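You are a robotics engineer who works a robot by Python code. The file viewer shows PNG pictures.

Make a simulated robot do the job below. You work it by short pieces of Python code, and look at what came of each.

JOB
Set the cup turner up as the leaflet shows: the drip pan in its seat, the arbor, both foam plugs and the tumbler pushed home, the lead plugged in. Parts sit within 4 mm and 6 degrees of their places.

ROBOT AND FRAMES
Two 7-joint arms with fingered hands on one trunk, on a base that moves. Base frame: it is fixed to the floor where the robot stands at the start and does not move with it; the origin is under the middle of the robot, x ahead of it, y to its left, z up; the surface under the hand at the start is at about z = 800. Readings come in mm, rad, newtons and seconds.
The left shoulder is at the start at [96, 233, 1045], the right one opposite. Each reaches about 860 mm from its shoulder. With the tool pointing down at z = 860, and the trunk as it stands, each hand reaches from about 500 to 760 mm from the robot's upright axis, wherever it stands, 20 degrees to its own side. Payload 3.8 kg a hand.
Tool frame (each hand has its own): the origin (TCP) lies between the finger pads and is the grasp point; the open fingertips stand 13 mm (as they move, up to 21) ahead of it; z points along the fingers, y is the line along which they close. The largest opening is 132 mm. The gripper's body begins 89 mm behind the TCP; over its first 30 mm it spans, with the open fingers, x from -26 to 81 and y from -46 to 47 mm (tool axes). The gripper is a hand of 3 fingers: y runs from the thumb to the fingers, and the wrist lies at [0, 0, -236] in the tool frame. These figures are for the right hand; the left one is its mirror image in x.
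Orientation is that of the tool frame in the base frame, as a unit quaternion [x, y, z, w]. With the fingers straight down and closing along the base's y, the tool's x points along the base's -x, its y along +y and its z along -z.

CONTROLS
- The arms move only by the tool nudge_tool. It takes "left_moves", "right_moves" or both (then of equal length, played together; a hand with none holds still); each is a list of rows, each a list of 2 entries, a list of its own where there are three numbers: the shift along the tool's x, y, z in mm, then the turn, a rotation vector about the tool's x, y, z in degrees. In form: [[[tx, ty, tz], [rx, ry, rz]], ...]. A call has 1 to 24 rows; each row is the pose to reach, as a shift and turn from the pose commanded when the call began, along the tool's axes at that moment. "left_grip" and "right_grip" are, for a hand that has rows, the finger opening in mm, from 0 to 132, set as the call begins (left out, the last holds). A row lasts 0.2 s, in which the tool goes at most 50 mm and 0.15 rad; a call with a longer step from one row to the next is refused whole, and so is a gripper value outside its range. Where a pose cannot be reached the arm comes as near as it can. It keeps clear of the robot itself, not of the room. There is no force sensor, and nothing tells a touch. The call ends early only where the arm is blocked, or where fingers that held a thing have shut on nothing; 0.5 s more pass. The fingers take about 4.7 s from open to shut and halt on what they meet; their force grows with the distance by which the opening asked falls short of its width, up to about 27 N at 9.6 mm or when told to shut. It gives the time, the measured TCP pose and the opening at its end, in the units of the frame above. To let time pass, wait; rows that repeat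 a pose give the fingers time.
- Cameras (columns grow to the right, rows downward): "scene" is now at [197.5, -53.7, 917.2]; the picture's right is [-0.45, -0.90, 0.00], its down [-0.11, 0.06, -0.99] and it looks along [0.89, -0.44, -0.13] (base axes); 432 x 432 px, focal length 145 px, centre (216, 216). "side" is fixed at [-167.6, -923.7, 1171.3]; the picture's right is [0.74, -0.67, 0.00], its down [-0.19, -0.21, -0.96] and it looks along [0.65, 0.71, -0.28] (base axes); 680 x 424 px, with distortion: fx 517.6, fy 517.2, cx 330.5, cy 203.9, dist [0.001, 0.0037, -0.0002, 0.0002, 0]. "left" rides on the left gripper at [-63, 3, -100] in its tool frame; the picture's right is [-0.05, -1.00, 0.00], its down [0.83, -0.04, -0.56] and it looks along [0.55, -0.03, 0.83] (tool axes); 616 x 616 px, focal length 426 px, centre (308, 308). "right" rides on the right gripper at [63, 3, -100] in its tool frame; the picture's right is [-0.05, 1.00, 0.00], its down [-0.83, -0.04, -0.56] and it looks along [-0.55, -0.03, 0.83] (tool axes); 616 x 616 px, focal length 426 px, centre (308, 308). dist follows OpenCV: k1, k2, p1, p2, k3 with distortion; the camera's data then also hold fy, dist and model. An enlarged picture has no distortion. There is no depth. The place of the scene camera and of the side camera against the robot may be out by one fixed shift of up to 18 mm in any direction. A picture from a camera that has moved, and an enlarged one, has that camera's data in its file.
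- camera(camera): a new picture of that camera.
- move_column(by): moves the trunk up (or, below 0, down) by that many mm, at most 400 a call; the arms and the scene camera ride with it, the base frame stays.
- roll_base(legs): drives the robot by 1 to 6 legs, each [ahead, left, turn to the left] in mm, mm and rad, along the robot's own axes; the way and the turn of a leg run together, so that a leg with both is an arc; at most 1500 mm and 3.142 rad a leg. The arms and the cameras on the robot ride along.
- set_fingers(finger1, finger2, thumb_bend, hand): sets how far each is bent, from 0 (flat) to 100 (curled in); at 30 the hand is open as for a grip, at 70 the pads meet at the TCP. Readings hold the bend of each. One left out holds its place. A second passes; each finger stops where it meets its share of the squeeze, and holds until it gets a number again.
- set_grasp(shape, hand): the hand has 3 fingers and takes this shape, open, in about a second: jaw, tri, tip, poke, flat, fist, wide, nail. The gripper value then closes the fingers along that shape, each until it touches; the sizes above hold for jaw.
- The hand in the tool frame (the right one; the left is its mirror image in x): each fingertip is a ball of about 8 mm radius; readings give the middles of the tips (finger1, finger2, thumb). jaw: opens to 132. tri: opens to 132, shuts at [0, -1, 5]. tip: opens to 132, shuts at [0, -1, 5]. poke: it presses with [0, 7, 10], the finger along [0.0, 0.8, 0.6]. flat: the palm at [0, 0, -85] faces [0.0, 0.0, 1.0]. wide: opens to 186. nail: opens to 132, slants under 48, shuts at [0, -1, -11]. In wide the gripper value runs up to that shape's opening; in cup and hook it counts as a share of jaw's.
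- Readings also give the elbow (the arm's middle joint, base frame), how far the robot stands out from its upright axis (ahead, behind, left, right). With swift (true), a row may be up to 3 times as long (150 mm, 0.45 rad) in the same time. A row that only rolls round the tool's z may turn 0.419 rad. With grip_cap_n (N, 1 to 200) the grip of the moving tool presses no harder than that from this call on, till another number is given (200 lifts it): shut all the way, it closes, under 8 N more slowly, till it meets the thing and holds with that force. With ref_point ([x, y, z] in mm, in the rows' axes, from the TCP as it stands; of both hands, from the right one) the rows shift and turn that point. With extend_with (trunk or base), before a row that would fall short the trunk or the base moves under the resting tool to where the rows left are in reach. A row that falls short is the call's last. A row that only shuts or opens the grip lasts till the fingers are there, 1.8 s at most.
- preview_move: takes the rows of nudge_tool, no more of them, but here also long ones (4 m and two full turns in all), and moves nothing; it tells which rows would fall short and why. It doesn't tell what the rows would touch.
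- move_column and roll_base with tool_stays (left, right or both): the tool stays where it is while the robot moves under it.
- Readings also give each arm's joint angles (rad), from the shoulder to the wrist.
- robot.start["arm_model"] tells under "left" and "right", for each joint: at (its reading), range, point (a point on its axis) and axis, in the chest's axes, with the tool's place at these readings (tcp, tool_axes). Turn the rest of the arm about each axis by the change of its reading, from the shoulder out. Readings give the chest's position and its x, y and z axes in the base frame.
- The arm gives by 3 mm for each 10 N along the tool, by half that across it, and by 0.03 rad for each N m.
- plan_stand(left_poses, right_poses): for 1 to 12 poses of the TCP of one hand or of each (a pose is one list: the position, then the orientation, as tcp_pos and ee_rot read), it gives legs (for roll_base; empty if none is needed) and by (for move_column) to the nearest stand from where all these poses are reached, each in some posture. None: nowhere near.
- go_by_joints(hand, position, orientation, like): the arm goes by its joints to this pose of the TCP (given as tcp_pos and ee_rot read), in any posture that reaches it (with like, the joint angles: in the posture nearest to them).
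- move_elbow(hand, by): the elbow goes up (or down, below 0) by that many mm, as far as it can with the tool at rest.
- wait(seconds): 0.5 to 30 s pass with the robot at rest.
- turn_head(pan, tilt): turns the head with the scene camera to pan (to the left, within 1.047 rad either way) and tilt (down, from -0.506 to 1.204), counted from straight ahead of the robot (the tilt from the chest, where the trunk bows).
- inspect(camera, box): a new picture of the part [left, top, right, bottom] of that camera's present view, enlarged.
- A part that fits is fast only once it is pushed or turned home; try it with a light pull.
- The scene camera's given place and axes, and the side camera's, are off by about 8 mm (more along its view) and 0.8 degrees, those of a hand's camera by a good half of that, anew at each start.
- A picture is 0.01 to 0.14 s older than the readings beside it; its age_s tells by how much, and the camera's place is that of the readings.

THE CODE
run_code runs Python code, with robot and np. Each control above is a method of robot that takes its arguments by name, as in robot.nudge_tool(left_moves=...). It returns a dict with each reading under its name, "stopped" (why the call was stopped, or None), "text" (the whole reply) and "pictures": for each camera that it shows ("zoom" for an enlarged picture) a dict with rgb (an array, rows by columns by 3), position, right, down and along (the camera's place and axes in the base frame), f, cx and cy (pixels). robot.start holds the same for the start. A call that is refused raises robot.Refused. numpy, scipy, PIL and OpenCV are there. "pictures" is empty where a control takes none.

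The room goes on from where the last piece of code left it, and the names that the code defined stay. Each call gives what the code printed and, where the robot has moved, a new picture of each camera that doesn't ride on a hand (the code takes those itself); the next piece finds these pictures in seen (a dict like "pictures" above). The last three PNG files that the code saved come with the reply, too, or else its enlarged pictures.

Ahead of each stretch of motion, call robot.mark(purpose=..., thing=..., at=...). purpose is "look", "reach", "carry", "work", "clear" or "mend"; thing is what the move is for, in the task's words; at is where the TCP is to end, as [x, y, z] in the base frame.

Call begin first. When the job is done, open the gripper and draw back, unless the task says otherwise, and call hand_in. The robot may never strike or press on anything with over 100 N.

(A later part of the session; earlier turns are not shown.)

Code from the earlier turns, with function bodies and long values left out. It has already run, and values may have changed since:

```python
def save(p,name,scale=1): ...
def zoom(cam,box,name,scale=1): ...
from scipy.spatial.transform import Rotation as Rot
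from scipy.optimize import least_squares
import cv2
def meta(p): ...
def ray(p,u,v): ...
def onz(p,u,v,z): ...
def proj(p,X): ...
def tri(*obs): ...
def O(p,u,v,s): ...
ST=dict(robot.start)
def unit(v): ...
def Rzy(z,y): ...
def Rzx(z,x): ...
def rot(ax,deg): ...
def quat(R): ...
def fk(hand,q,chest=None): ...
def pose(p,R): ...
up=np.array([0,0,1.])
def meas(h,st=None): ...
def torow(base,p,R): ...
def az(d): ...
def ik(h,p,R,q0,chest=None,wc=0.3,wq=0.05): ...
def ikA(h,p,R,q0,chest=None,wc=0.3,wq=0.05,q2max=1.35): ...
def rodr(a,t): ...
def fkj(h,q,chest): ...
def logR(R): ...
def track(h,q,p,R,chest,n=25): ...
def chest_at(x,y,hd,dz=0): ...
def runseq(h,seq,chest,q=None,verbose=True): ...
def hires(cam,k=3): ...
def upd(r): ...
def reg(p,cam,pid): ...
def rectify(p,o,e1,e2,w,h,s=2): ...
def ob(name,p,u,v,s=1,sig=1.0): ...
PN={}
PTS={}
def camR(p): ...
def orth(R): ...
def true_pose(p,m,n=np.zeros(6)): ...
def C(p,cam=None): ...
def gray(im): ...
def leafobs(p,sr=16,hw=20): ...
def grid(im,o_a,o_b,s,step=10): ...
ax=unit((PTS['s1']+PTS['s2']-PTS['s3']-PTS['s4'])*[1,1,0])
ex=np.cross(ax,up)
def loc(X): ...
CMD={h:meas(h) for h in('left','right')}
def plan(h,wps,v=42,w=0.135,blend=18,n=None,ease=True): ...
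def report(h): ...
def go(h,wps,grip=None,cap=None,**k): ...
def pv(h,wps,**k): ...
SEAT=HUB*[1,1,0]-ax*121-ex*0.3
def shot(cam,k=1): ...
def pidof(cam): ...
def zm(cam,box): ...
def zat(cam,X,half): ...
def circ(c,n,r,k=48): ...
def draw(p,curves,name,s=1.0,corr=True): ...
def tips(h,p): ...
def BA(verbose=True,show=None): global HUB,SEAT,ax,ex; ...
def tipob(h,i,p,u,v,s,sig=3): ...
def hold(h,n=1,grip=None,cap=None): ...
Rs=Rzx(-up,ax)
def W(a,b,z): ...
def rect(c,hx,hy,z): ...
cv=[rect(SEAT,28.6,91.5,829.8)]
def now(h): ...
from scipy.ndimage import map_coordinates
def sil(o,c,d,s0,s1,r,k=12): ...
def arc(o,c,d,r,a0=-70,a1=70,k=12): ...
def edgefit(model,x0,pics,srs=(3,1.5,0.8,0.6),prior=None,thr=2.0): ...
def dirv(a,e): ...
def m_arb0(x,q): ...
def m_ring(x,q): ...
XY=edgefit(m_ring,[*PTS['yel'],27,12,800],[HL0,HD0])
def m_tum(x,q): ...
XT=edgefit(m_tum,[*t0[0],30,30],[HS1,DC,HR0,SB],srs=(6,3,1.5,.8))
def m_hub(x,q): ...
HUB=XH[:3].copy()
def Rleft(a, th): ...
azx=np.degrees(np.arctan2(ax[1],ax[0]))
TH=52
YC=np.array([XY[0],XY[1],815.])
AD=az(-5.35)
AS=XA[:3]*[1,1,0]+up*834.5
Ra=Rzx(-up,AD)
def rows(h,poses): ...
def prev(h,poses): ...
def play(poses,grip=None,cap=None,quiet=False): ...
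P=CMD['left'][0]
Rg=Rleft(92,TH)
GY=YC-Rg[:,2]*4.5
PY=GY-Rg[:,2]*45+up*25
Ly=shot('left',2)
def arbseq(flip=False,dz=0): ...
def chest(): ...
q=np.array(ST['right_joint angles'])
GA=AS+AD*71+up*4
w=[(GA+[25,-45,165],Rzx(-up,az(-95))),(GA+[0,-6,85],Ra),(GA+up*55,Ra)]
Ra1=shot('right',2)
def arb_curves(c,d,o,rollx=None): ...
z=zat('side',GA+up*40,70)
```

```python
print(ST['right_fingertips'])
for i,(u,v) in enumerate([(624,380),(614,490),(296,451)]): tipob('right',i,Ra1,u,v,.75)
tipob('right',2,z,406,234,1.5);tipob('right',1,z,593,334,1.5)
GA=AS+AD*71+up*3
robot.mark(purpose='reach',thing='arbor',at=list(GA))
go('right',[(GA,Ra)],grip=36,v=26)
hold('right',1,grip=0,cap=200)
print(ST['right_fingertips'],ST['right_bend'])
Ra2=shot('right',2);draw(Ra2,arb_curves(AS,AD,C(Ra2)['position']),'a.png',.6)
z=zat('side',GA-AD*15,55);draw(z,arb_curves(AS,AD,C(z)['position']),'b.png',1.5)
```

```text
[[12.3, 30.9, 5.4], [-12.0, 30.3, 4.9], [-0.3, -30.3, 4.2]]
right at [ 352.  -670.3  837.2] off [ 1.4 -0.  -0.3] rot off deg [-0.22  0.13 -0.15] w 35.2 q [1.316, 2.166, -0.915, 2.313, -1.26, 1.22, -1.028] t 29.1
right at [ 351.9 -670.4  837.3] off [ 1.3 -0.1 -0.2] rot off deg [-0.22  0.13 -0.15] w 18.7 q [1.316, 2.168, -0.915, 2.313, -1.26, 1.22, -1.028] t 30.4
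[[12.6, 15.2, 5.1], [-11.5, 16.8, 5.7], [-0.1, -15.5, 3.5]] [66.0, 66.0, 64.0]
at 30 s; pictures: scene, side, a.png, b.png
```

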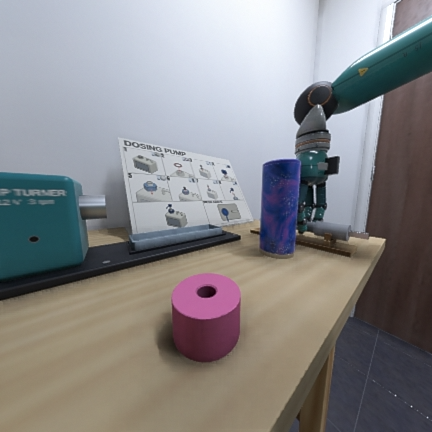

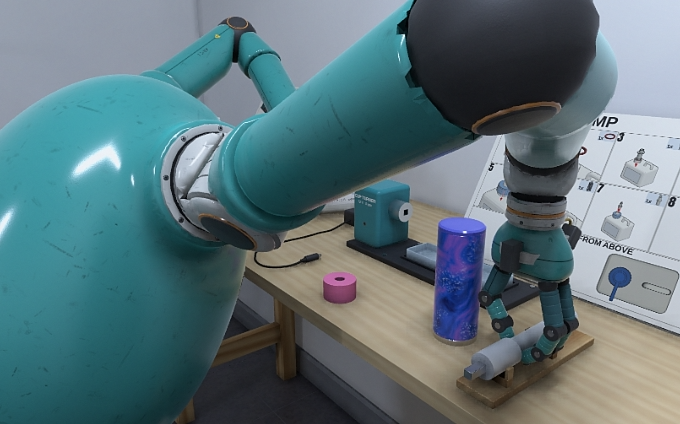

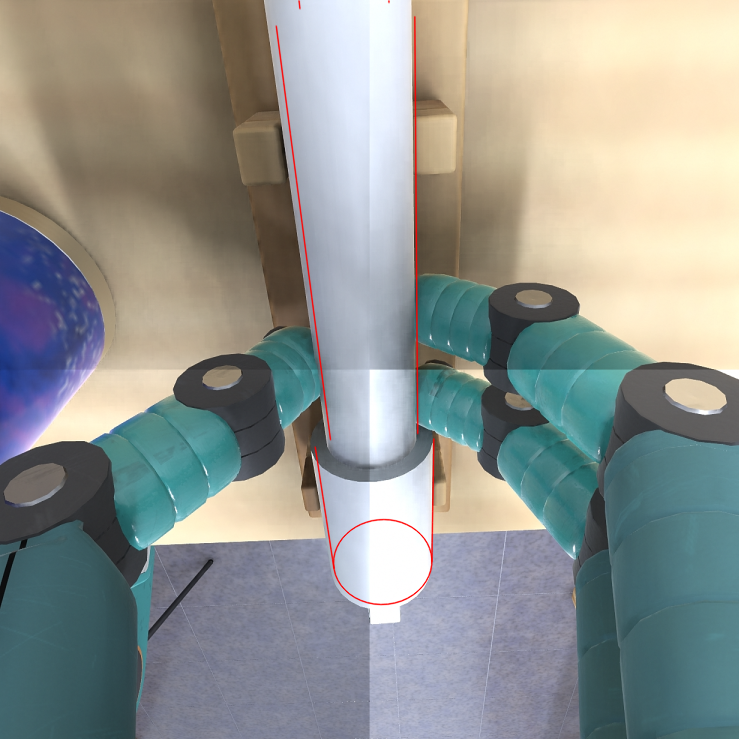

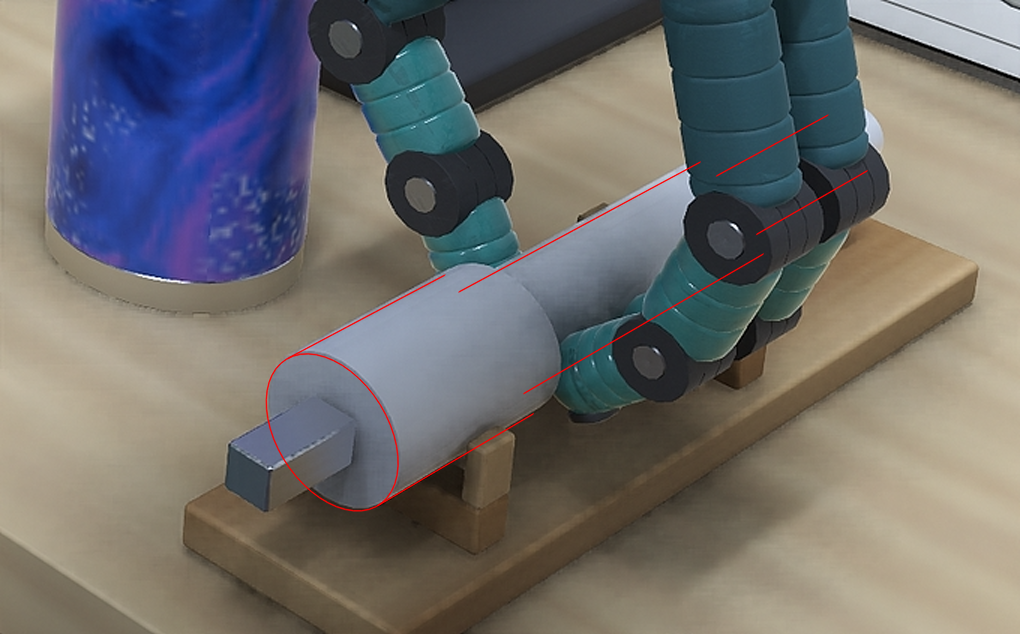

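```python
Rin=Rzx(-up,-ax)
w=[(GA+up*52,Ra),(np.array([465,-688,897.]),Rzx(-up,az(-30))),(np.array([503,-650,897.]),Rzx(-up,az(-62))),(W(0,-190,892),Rin),(W(0,-110,888),Rin)]
ps=plan('right',w)
tc=XT[:2]
print([round(min(np.linalg.norm((p+R@np.array(t))[:2]-tc)-29-r for t,r in (([-97,0,0],7),([-72,0,0],15),([-40,0,0],15),([0,-45,0],10)))) for p,R in ps])
pv('right',w)
robot.mark(purpose='carry',thing='arbor',at=list(W(0,-110,888)))
go('right',w)
Ra3=shot('right',2);save(Ra3,'a.png',.75)
Sa3=zat('scene',W(0,-70,880),75);save(Sa3,'b.png',2)
Da3=zat('side',W(0,-60,880),50);save(Da3,'c.png',1.5)
```

```text
[16, 18, 38, 40, 30, 22, 22, 34, 52, 70, 87, 101, 117, 138, 165, 180]
16 rows every row is in reach
right at [ 522.  -453.8  887.8] off [ 0.2  0.6 -0.2] rot off deg [ 0.08 -0.08  0.08] w 18.6 q [1.925, 1.143, -1.025, 1.911, -1.431, 1.763, 1.171] t 34.1
at 34 s; pictures: scene, side, a.png, b.png, c.png
```

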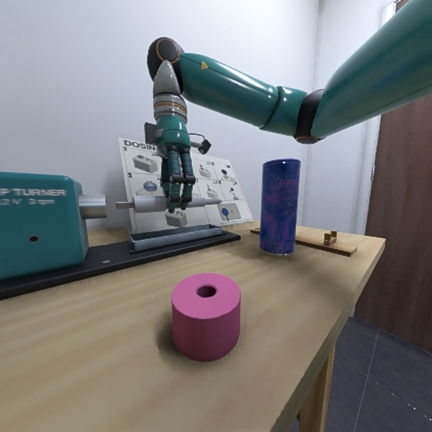

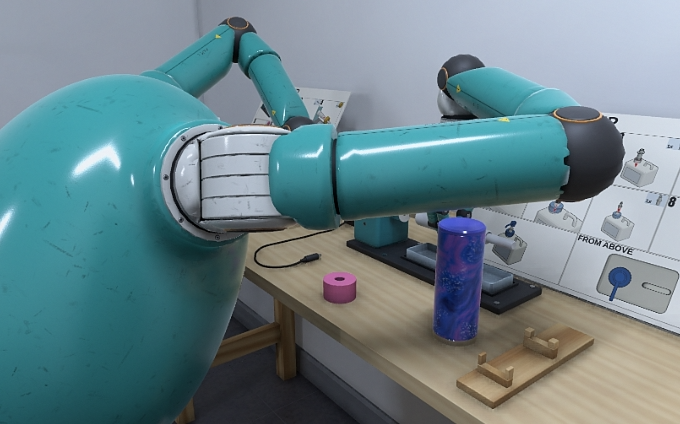

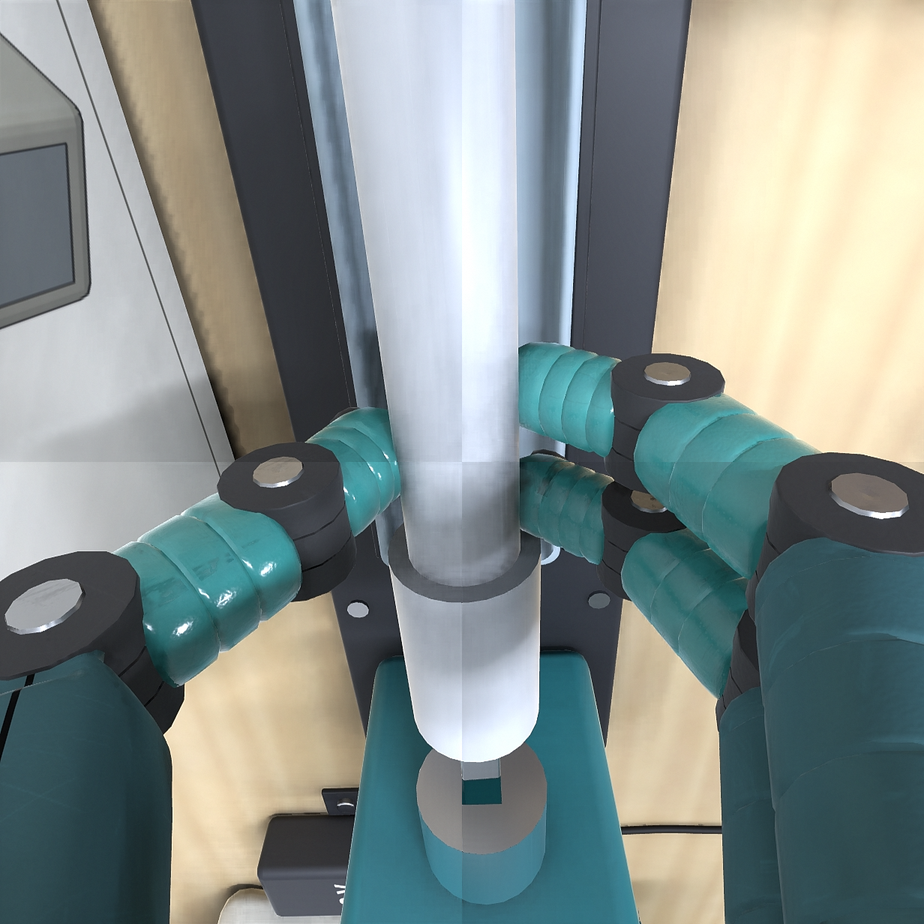

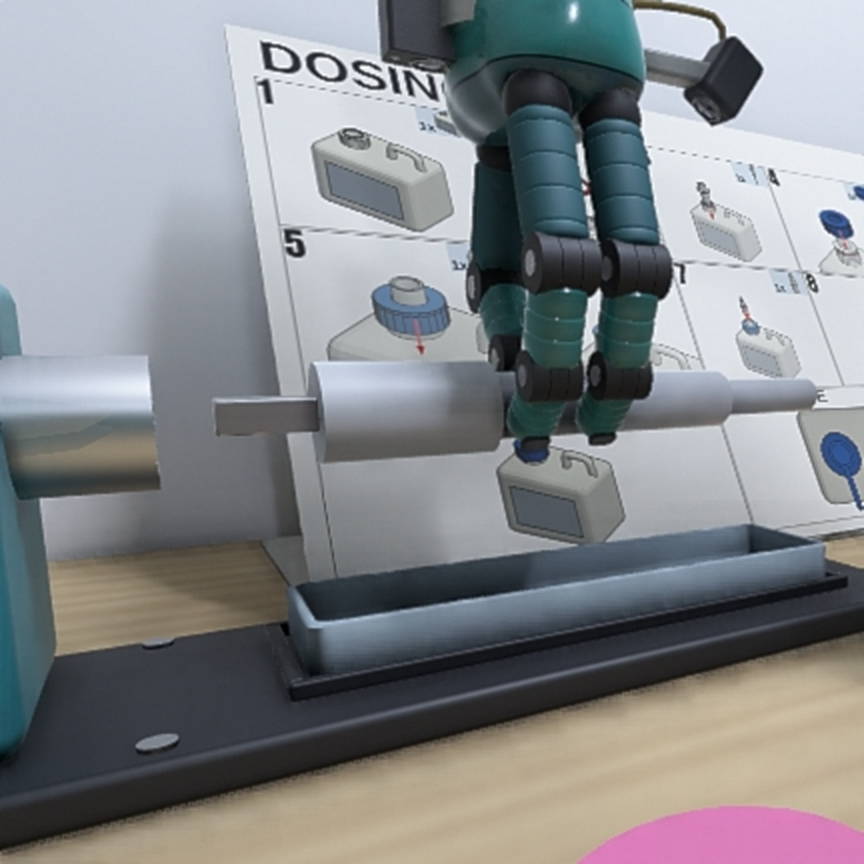

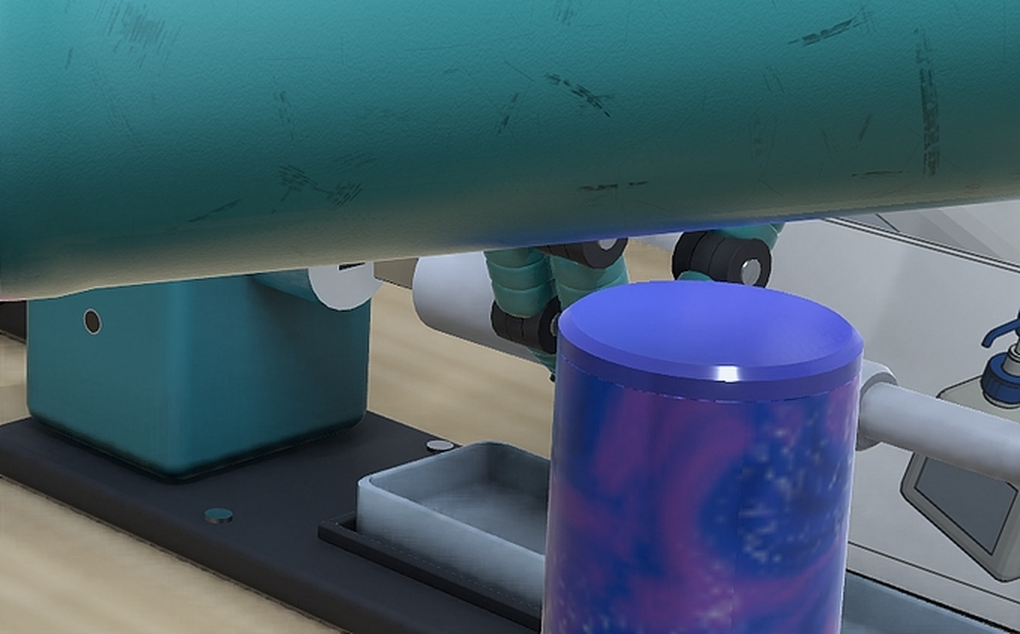

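```python
def search(q,im,cs,sr,thr=2.0):
    X=np.vstack(cs);uv=proj(q,X);t=np.vstack([np.gradient(proj(q,c),axis=0) for c in cs]);t/=np.linalg.norm(t,axis=1,keepdims=True)+1e-9;n=t[:,::-1]*[1,-1]
    sc=q['f']/((X-q['position'])@q['along']);k=np.linspace(-1,1,41);rg=np.maximum(sr*sc,2.0);S=uv[:,None]+n[:,None]*(k[None]*rg[:,None])[...,None]
    f=lambda S:np.stack([map_coordinates(im[...,c],[S[...,1]-.5,S[...,0]-.5],order=1,mode='nearest') for c in range(3)],-1)
    g=np.linalg.norm(sum(f(S+n[:,None]*.5+t[:,None]*j)-f(S-n[:,None]*.5+t[:,None]*j) for j in(-2,0,2))/3,axis=-1)
    j=(g*(1-0.3*k**2)).argmax(1);ii=np.arange(len(j));H,W_=im.shape[:2]
    ok=(g[ii,j]>thr)&(j>0)&(j<40)&(uv[:,0]>3)&(uv[:,1]>3)&(uv[:,0]<W_-3)&(uv[:,1]<H-3)&(sc>0)
    return X[ok],S[ii,j][ok],n[ok],sc[ok]
def camfit(pics,curves,srs=(2.5,1.2,.6),sig=(.9,.9,.9,1.5,1.5,1.5)):
    pid=pics[0]['pid'];PN.setdefault(pid,np.zeros(6));ims=[cv2.GaussianBlur(np.asarray(p['rgb']).astype(np.float32),(0,0),0.9) for p in pics]
    for sr in srs:
        D=[search(C(p),im,curves(C(p)),sr) for p,im in zip(pics,ims)]
        def res(n):
            PN[pid]=n;return np.concatenate([((proj(C(p),d[0])-d[1])*d[2]).sum(1)/d[3] for p,d in zip(pics,D)]+[n/np.array(sig)*0.12])
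        s=least_squares(res,PN[pid].copy()+1e-3,loss='soft_l1',f_scale=0.15);r=res(s.x)[:-6]
    print('cam',pid,PN[pid].round(1),'n',len(r),'med',np.median(abs(r)).round(2))
def fixed(q,sq=True):
    o=q['position'];cs=sil(o,HUB,ax,2,22,18)
    if (o-HUB)@ax<0: cs+=[circ(HUB,ax,18,36)]
    else: cs+=[arc(o,HUB,ax,18)]
    for k in('s1','s2','s3','s4'): cs.append(arc(o,PTS[k],up,4,95,265,8))
    if q['cam']=='scene': cs.append(circ(PTS['jack'],ex,3.1,12))
    return cs
def axd(a,e): return unit(ax+ex*np.tan(np.radians(a))+up*np.tan(np.radians(e)))
def m_arb(x,q):  # x: tang tip in hub coords, yaw, pitch of the direction to the hub, roll
    d=-axd(x[3],x[4]);t=HUB+ex*x[0]+ax*x[1]+up*x[2];c=t+d*24.8;o=q['position']
    cs=sil(o,c,d,3,47,15)+sil(o,c,d,95,133,11)+sil(o,c,d,145,180,7)
    e1=unit(ex-d*(ex@d));R=rot(ax,x[5]);a=R@e1*5;b=R@np.cross(d,e1)*5;b=b if b[2]>0 else -b;s=np.linspace(-.7,.7,6)[:,None]
    if q['cam']=='scene':
        l=np.linspace(max(2,x[1]+3),20,10)[:,None]*d;cs+=[t+a+b+l,t-a-b+l,t-a+s*b,arc(o,c,d,15)]
    if q['cam']=='right':
        l=np.linspace(1.5,8,8)[:,None]*d;cs+=[t+a+b+l,t-a+b+l,t+b+s*a,arc(o,c,d,15),arc(o,c+d*50,d,15)]
    return cs
def look_arb(x0):
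    R1_=shot('right',2);R2_=zat('right',HUB-ax*8,55);S1_=zat('scene',W(0,-70,880),85);S2_=zat('scene',HUB-ax*15,36)
    camfit([R1_,R2_],fixed);camfit([S1_,S2_],fixed)
    x=edgefit(m_arb,x0,[R1_,R2_,S1_,S2_],srs=(2.5,1.2,.6,.5),prior=[5,5,5,3,3,1]);print('tang ex,ax,z,yaw,pitch,roll',x)
    draw(R2_,m_arb(x,C(R2_))+fixed(C(R2_)),'a.png',1.4);draw(S2_,m_arb(x,C(S2_))+fixed(C(S2_)),'b.png',2);save(R2_,'c.png',1.4);return x
x=look_arb([0,-13.5,0,0,0,0])
```

```text
cam right@34.1 [ 0.1  0.5 -1.   0.9  0.6  0.1] n 117 med 0.04
cam scene@34.1 [  1.4  -0.3  -6.4  -7.9 -22.3   0.9] n 145 med 0.13
fit n 283 med 0.09 inl 0.86
tang ex,ax,z,yaw,pitch,roll [ -0.239 -13.358   1.097  -0.122  -1.006  -2.824]
at 34 s; pictures: a.png, b.png, c.png
```

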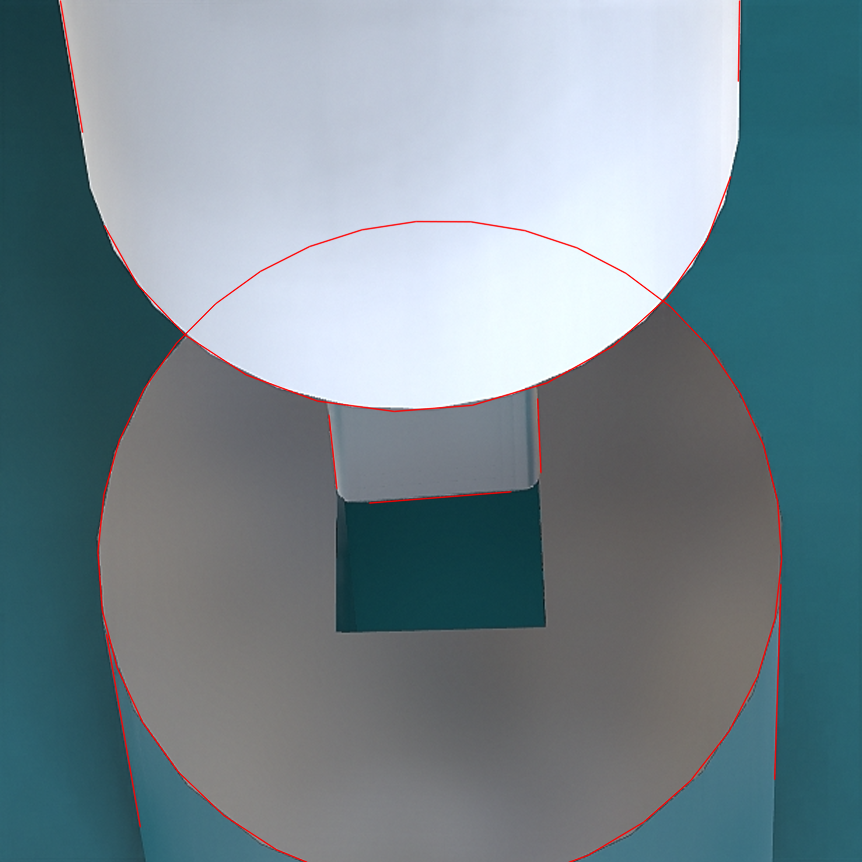

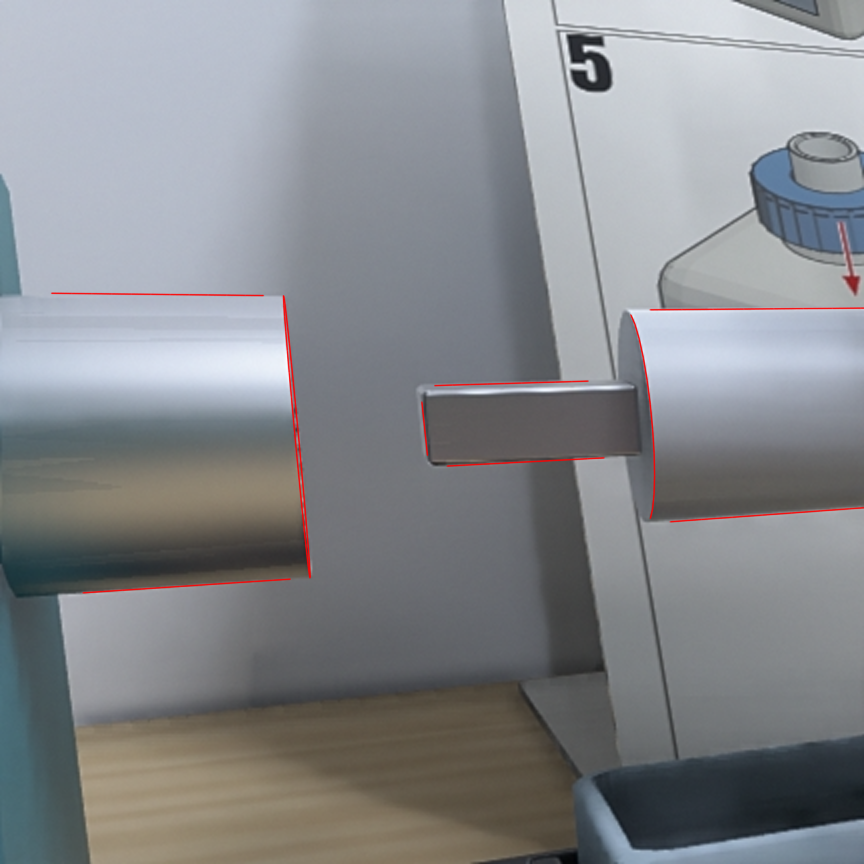

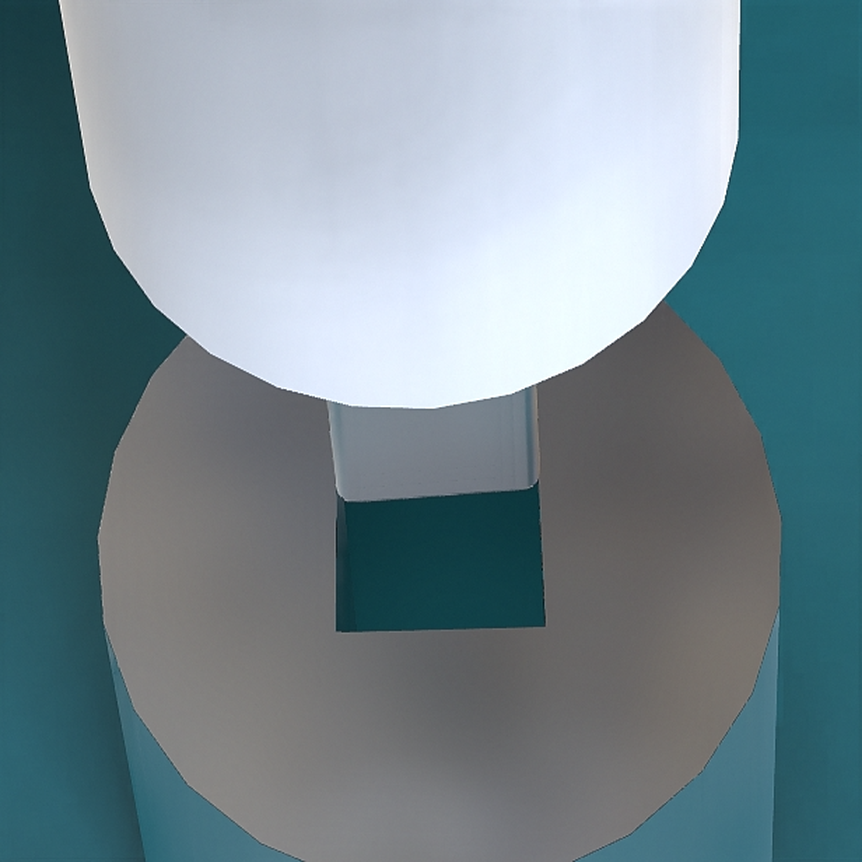

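```python
def camfit(pics,curves,srs=(2.5,1.2,.6),sig=(.9,.9,.9,1.5,1.5,1.5)):
    pid=pics[0]['pid'];PN[pid]=np.zeros(6);ims=[cv2.GaussianBlur(np.asarray(p['rgb']).astype(np.float32),(0,0),0.9) for p in pics]
    for sr in srs:
        D=[search(C(p),im,curves(C(p)),sr) for p,im in zip(pics,ims)]
        def res(n,raw=False):
            PN[pid]=n;r=np.concatenate([((proj(C(p),d[0])-d[1])*d[2]).sum(1)/d[3] for p,d in zip(pics,D)])
            if raw: return r
            return np.r_[r/(1+(r/(sr/4))**2)**.4,n/np.array(sig)*0.25]
        s=least_squares(res,PN[pid].copy()+1e-2);r=res(s.x,True)
    print('cam',pid,PN[pid].round(1),'n',len(r),'med',np.median(abs(r)).round(2))
def fixed(q,sq=True):
    o=q['position'];cs=sil(o,HUB,ax,2,22,18)
    if (o-HUB)@ax<-20: cs+=[arc(o,HUB,ax,18,-115,115,26)]
    else: cs+=[arc(o,HUB,ax,18)]
    for k in(('s1','s2') if q['cam']!='scene' else ('s1','s3')): cs.append(arc(o,PTS[k],up,4,95,265,8))
    if q['cam']=='scene': cs.append(np.array([W(-33.3,s,812.4) for s in np.linspace(-30,-210,14)]))
    return cs
x=look_arb([0,-13.5,1,0,0,-2.8])
```

```text
cam right@34.1 [ 0.   0.6 -0.9  0.2  0.4  0.1] n 111 med 0.04
cam scene@34.1 [ 0.4 -0.1  0.  -1.5 -0.1  0.6] n 95 med 0.08
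fit n 288 med 0.07 inl 0.9
tang ex,ax,z,yaw,pitch,roll [ -0.26  -13.405   1.154  -0.137  -0.695  -2.705]
at 34 s; pictures: a.png, b.png, c.png
```

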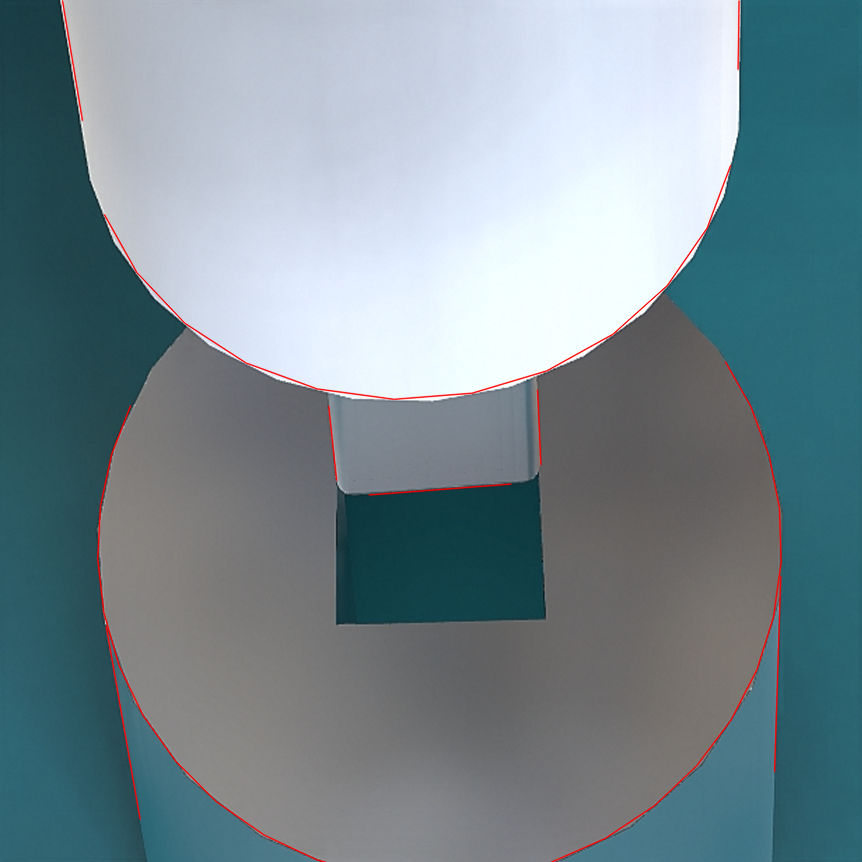

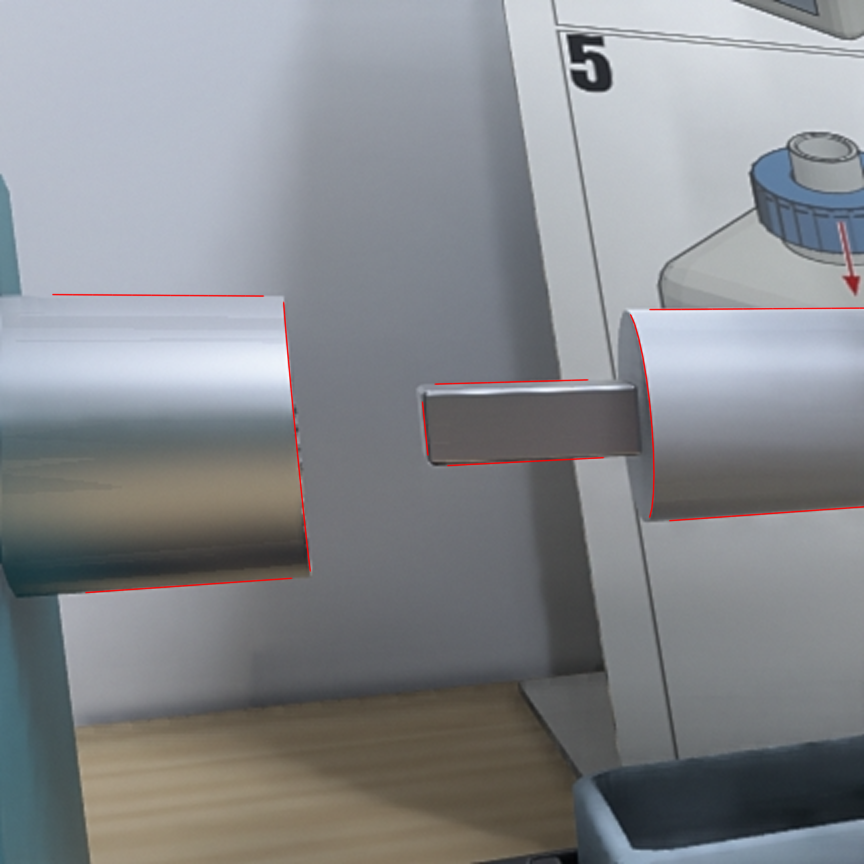

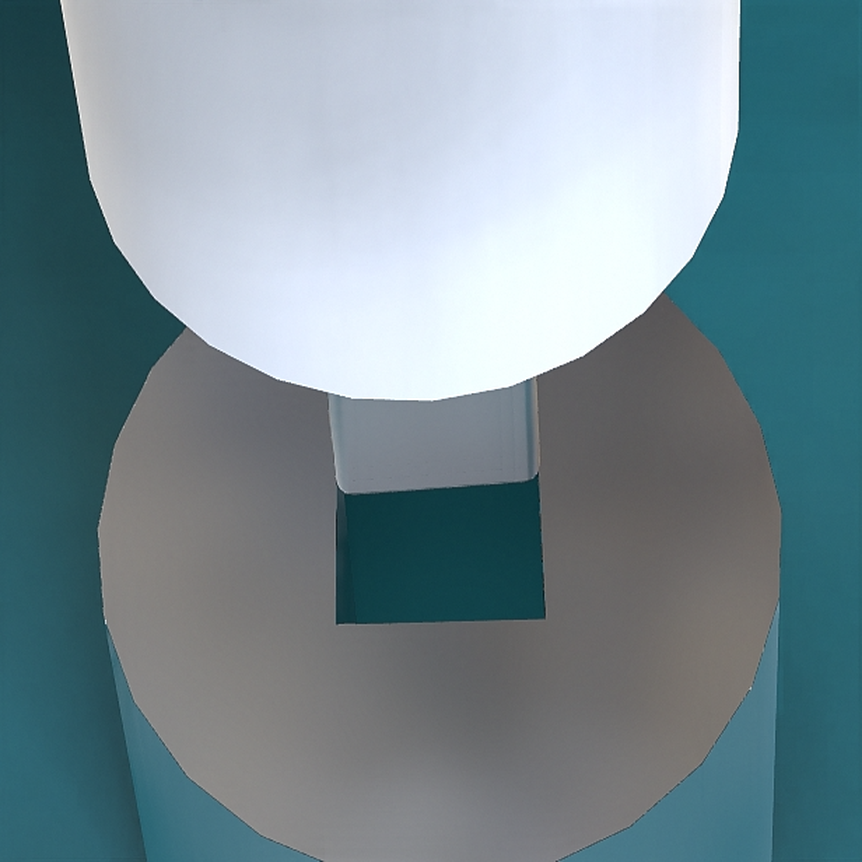

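```python
def H(a,b,c): return HUB+ex*a+ax*b+up*c
def corr(h,p0,d0,p1,d1,roll=0):
    v=np.cross(d0,d1);Q=Rot.from_rotvec(v/np.linalg.norm(v)*np.arctan2(np.linalg.norm(v),d0@d1)).as_matrix() if np.linalg.norm(v)>1e-9 else np.eye(3)
    Q=rot(d1,roll)@Q;P,R=CMD[h];return p1+Q@(P-p0),Q@R
t=corr('right',H(*x[:3]),axd(x[3],x[4]),H(0,-2.5,0),ax,-x[5])
robot.mark(purpose='carry',thing='arbor',at=list(t[0]))
go('right',[t],n=3)
x=look_arb([0,-2.5,0,0,0,0])
```

```text
right at [ 522.9 -443.7  886.8] off [ 0.  -0.1  1.1] rot off deg [-0.16 -0.07  0.24] w 18.5 q [1.932, 1.101, -1.031, 1.862, -1.405, 1.78, 1.173] t 35.0
cam right@35.0 [ 0.   1.  -1.2  0.4  0.2 -0.2] n 110 med 0.03
cam scene@35.0 [ 0.1 -0.2 -0.  -1.6  0.1  0.6] n 97 med 0.12
fit n 305 med 0.08 inl 0.88
tang ex,ax,z,yaw,pitch,roll [-0.23  -2.883  0.832 -0.128 -0.314  0.226]
at 35 s; pictures: scene, side, a.png, b.png, c.png
```

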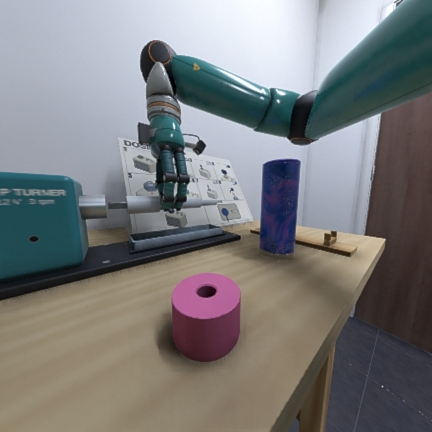

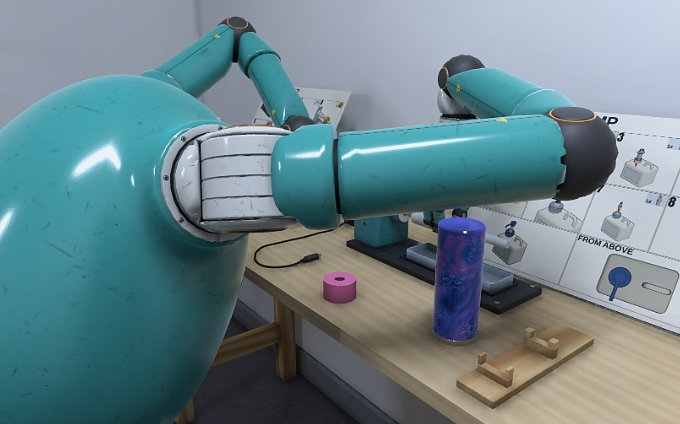

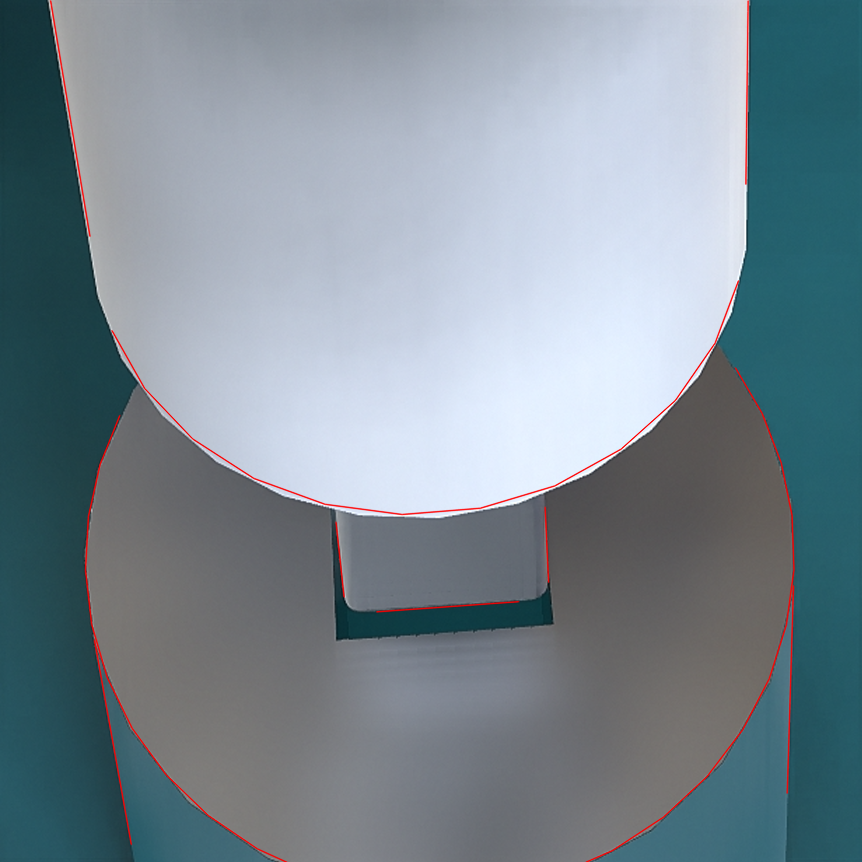

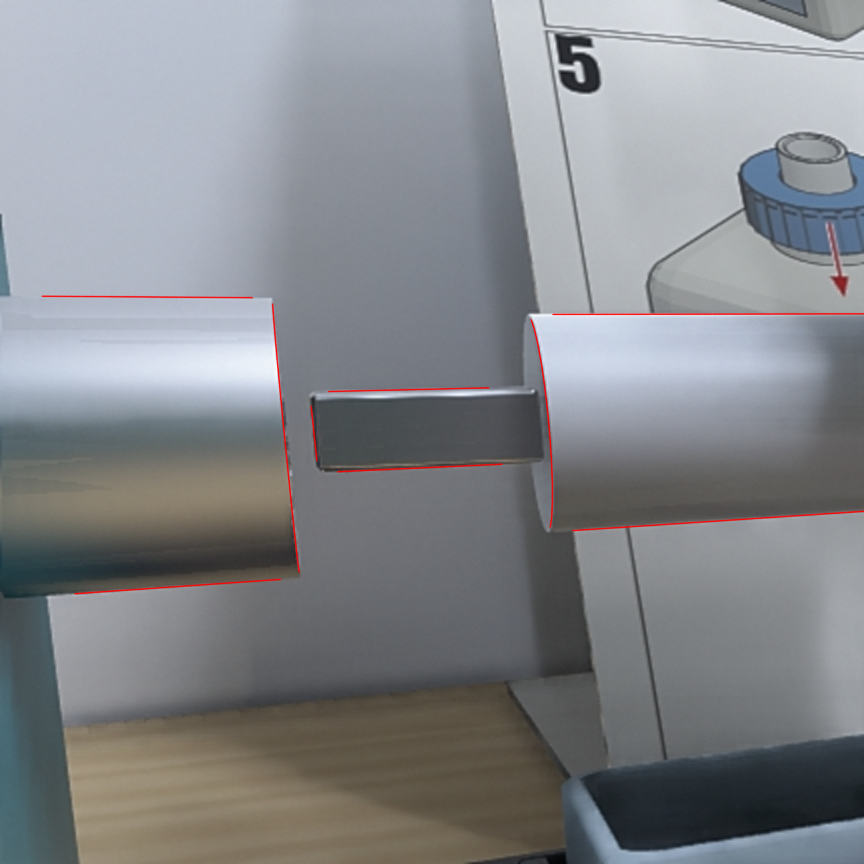

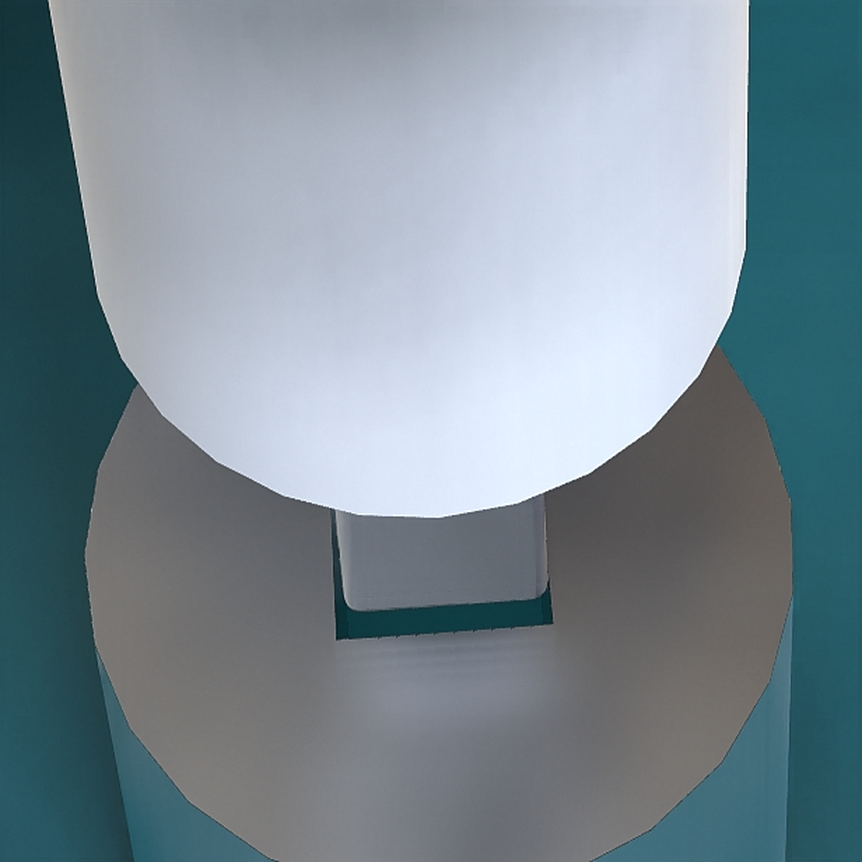

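```python
P,R=CMD['right'];P=P-up*0.9+ex*0.2
robot.mark(purpose='work',thing='arbor',at=list(P+ax*28))
play({'right':[(P+ax*1.2,R),(P+ax*4,R),(P+ax*8.5,R)]})
x=look_arb([0,5.5,0,0,-0.3,0])
```

```text
right at [ 525.2 -434.5  886.4] off [1.4 0.6 1.6] rot off deg [-0.33 -0.23  0.16] w 18.5 q [1.941, 1.075, -1.037, 1.855, -1.41, 1.78, 1.19] t 36.0
cam right@36.0 [ 0.1  1.4 -1.8 -0.   0.2 -0.2] n 101 med 0.03
cam scene@36.0 [-0.1 -0.1 -0.  -1.6  0.1  0.6] n 97 med 0.11
fit n 263 med 0.07 inl 0.9
tang ex,ax,z,yaw,pitch,roll [ 0.226  6.141  0.192 -0.138 -0.336 -0.234]
at 36 s; pictures: scene, side, a.png, b.png, c.png
```

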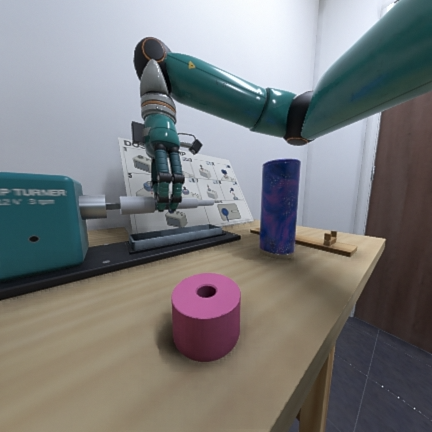

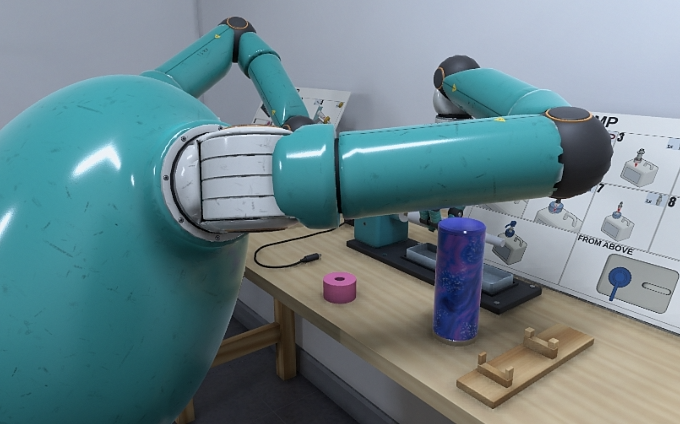

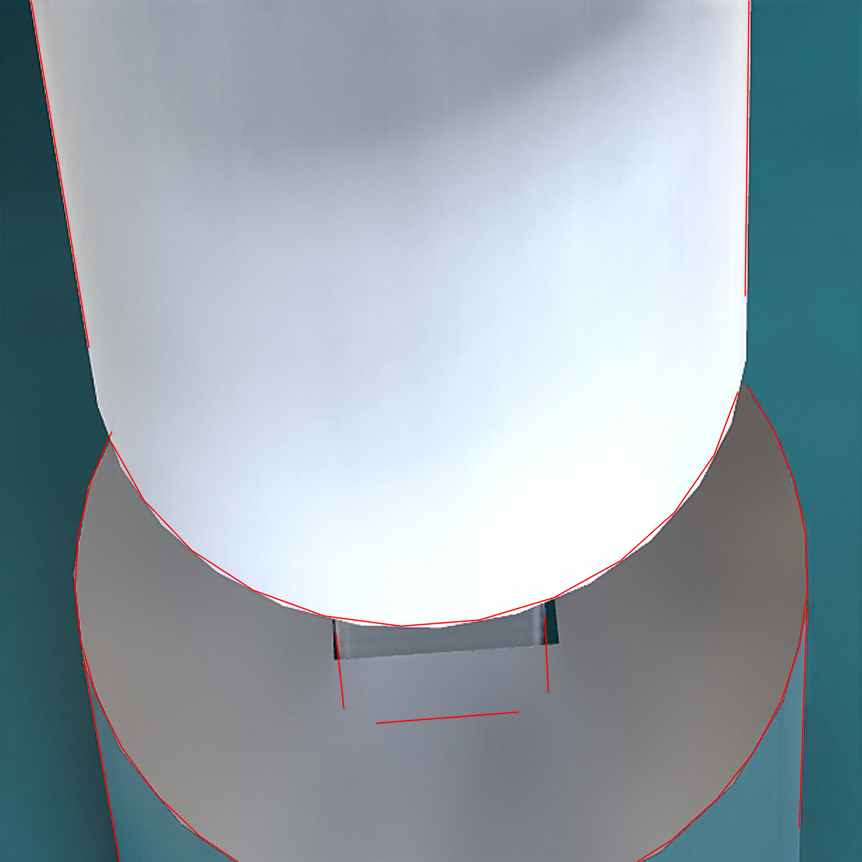

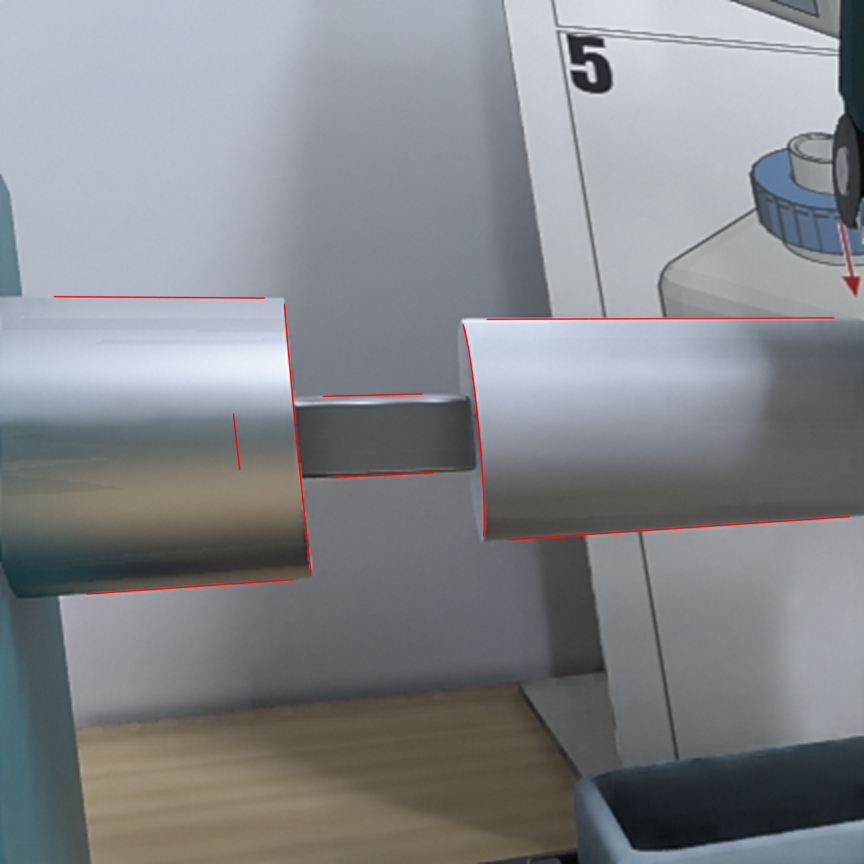

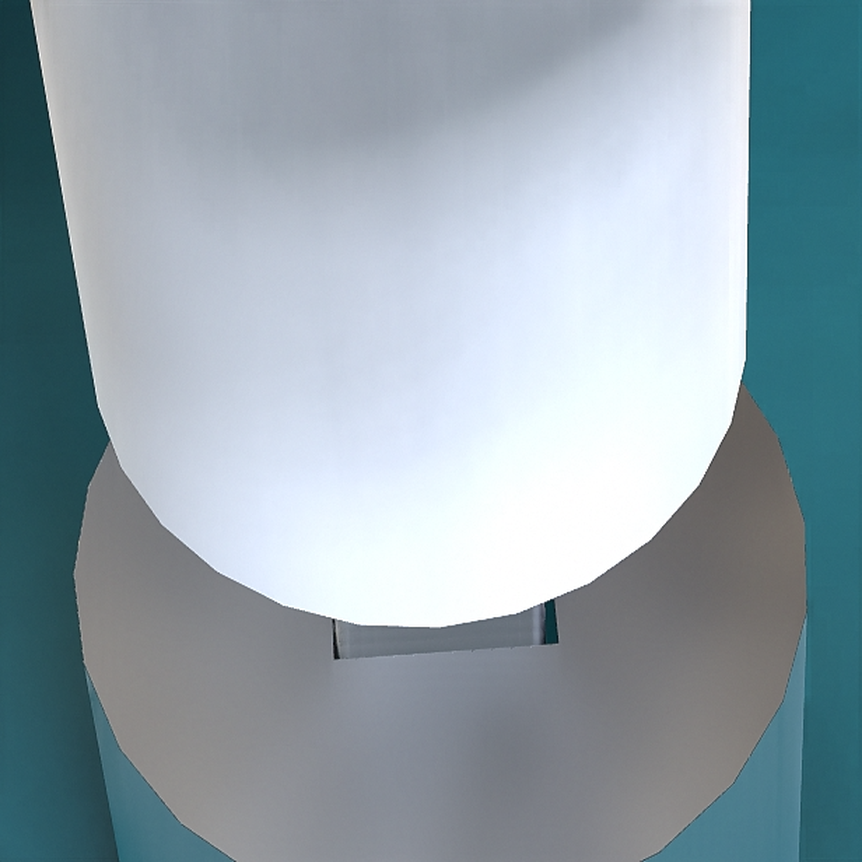

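```python
P,R=CMD['right'];P=P-up*0.5-ex*0.3;PA0=P.copy()
robot.mark(purpose='work',thing='arbor',at=list(P+ax*21.7))
play({'right':[(P+ax*s,R) for s in(5,11,16,19.5,21.7)]})
S2_=zat('scene',HUB-ax*30,45);save(S2_,'a.png',2);Ra5=shot('right',2);save(Ra5,'b.png',.75)
```

```text
right at [ 525.6 -414.6  885.5] off [ 0.1 -1.1  1.2] rot off deg [-0.41 -0.14  0.08] w 18.5 q [1.958, 1.021, -1.047, 1.838, -1.417, 1.784, 1.23] t 37.3
at 37 s; pictures: scene, side, a.png, b.png
```

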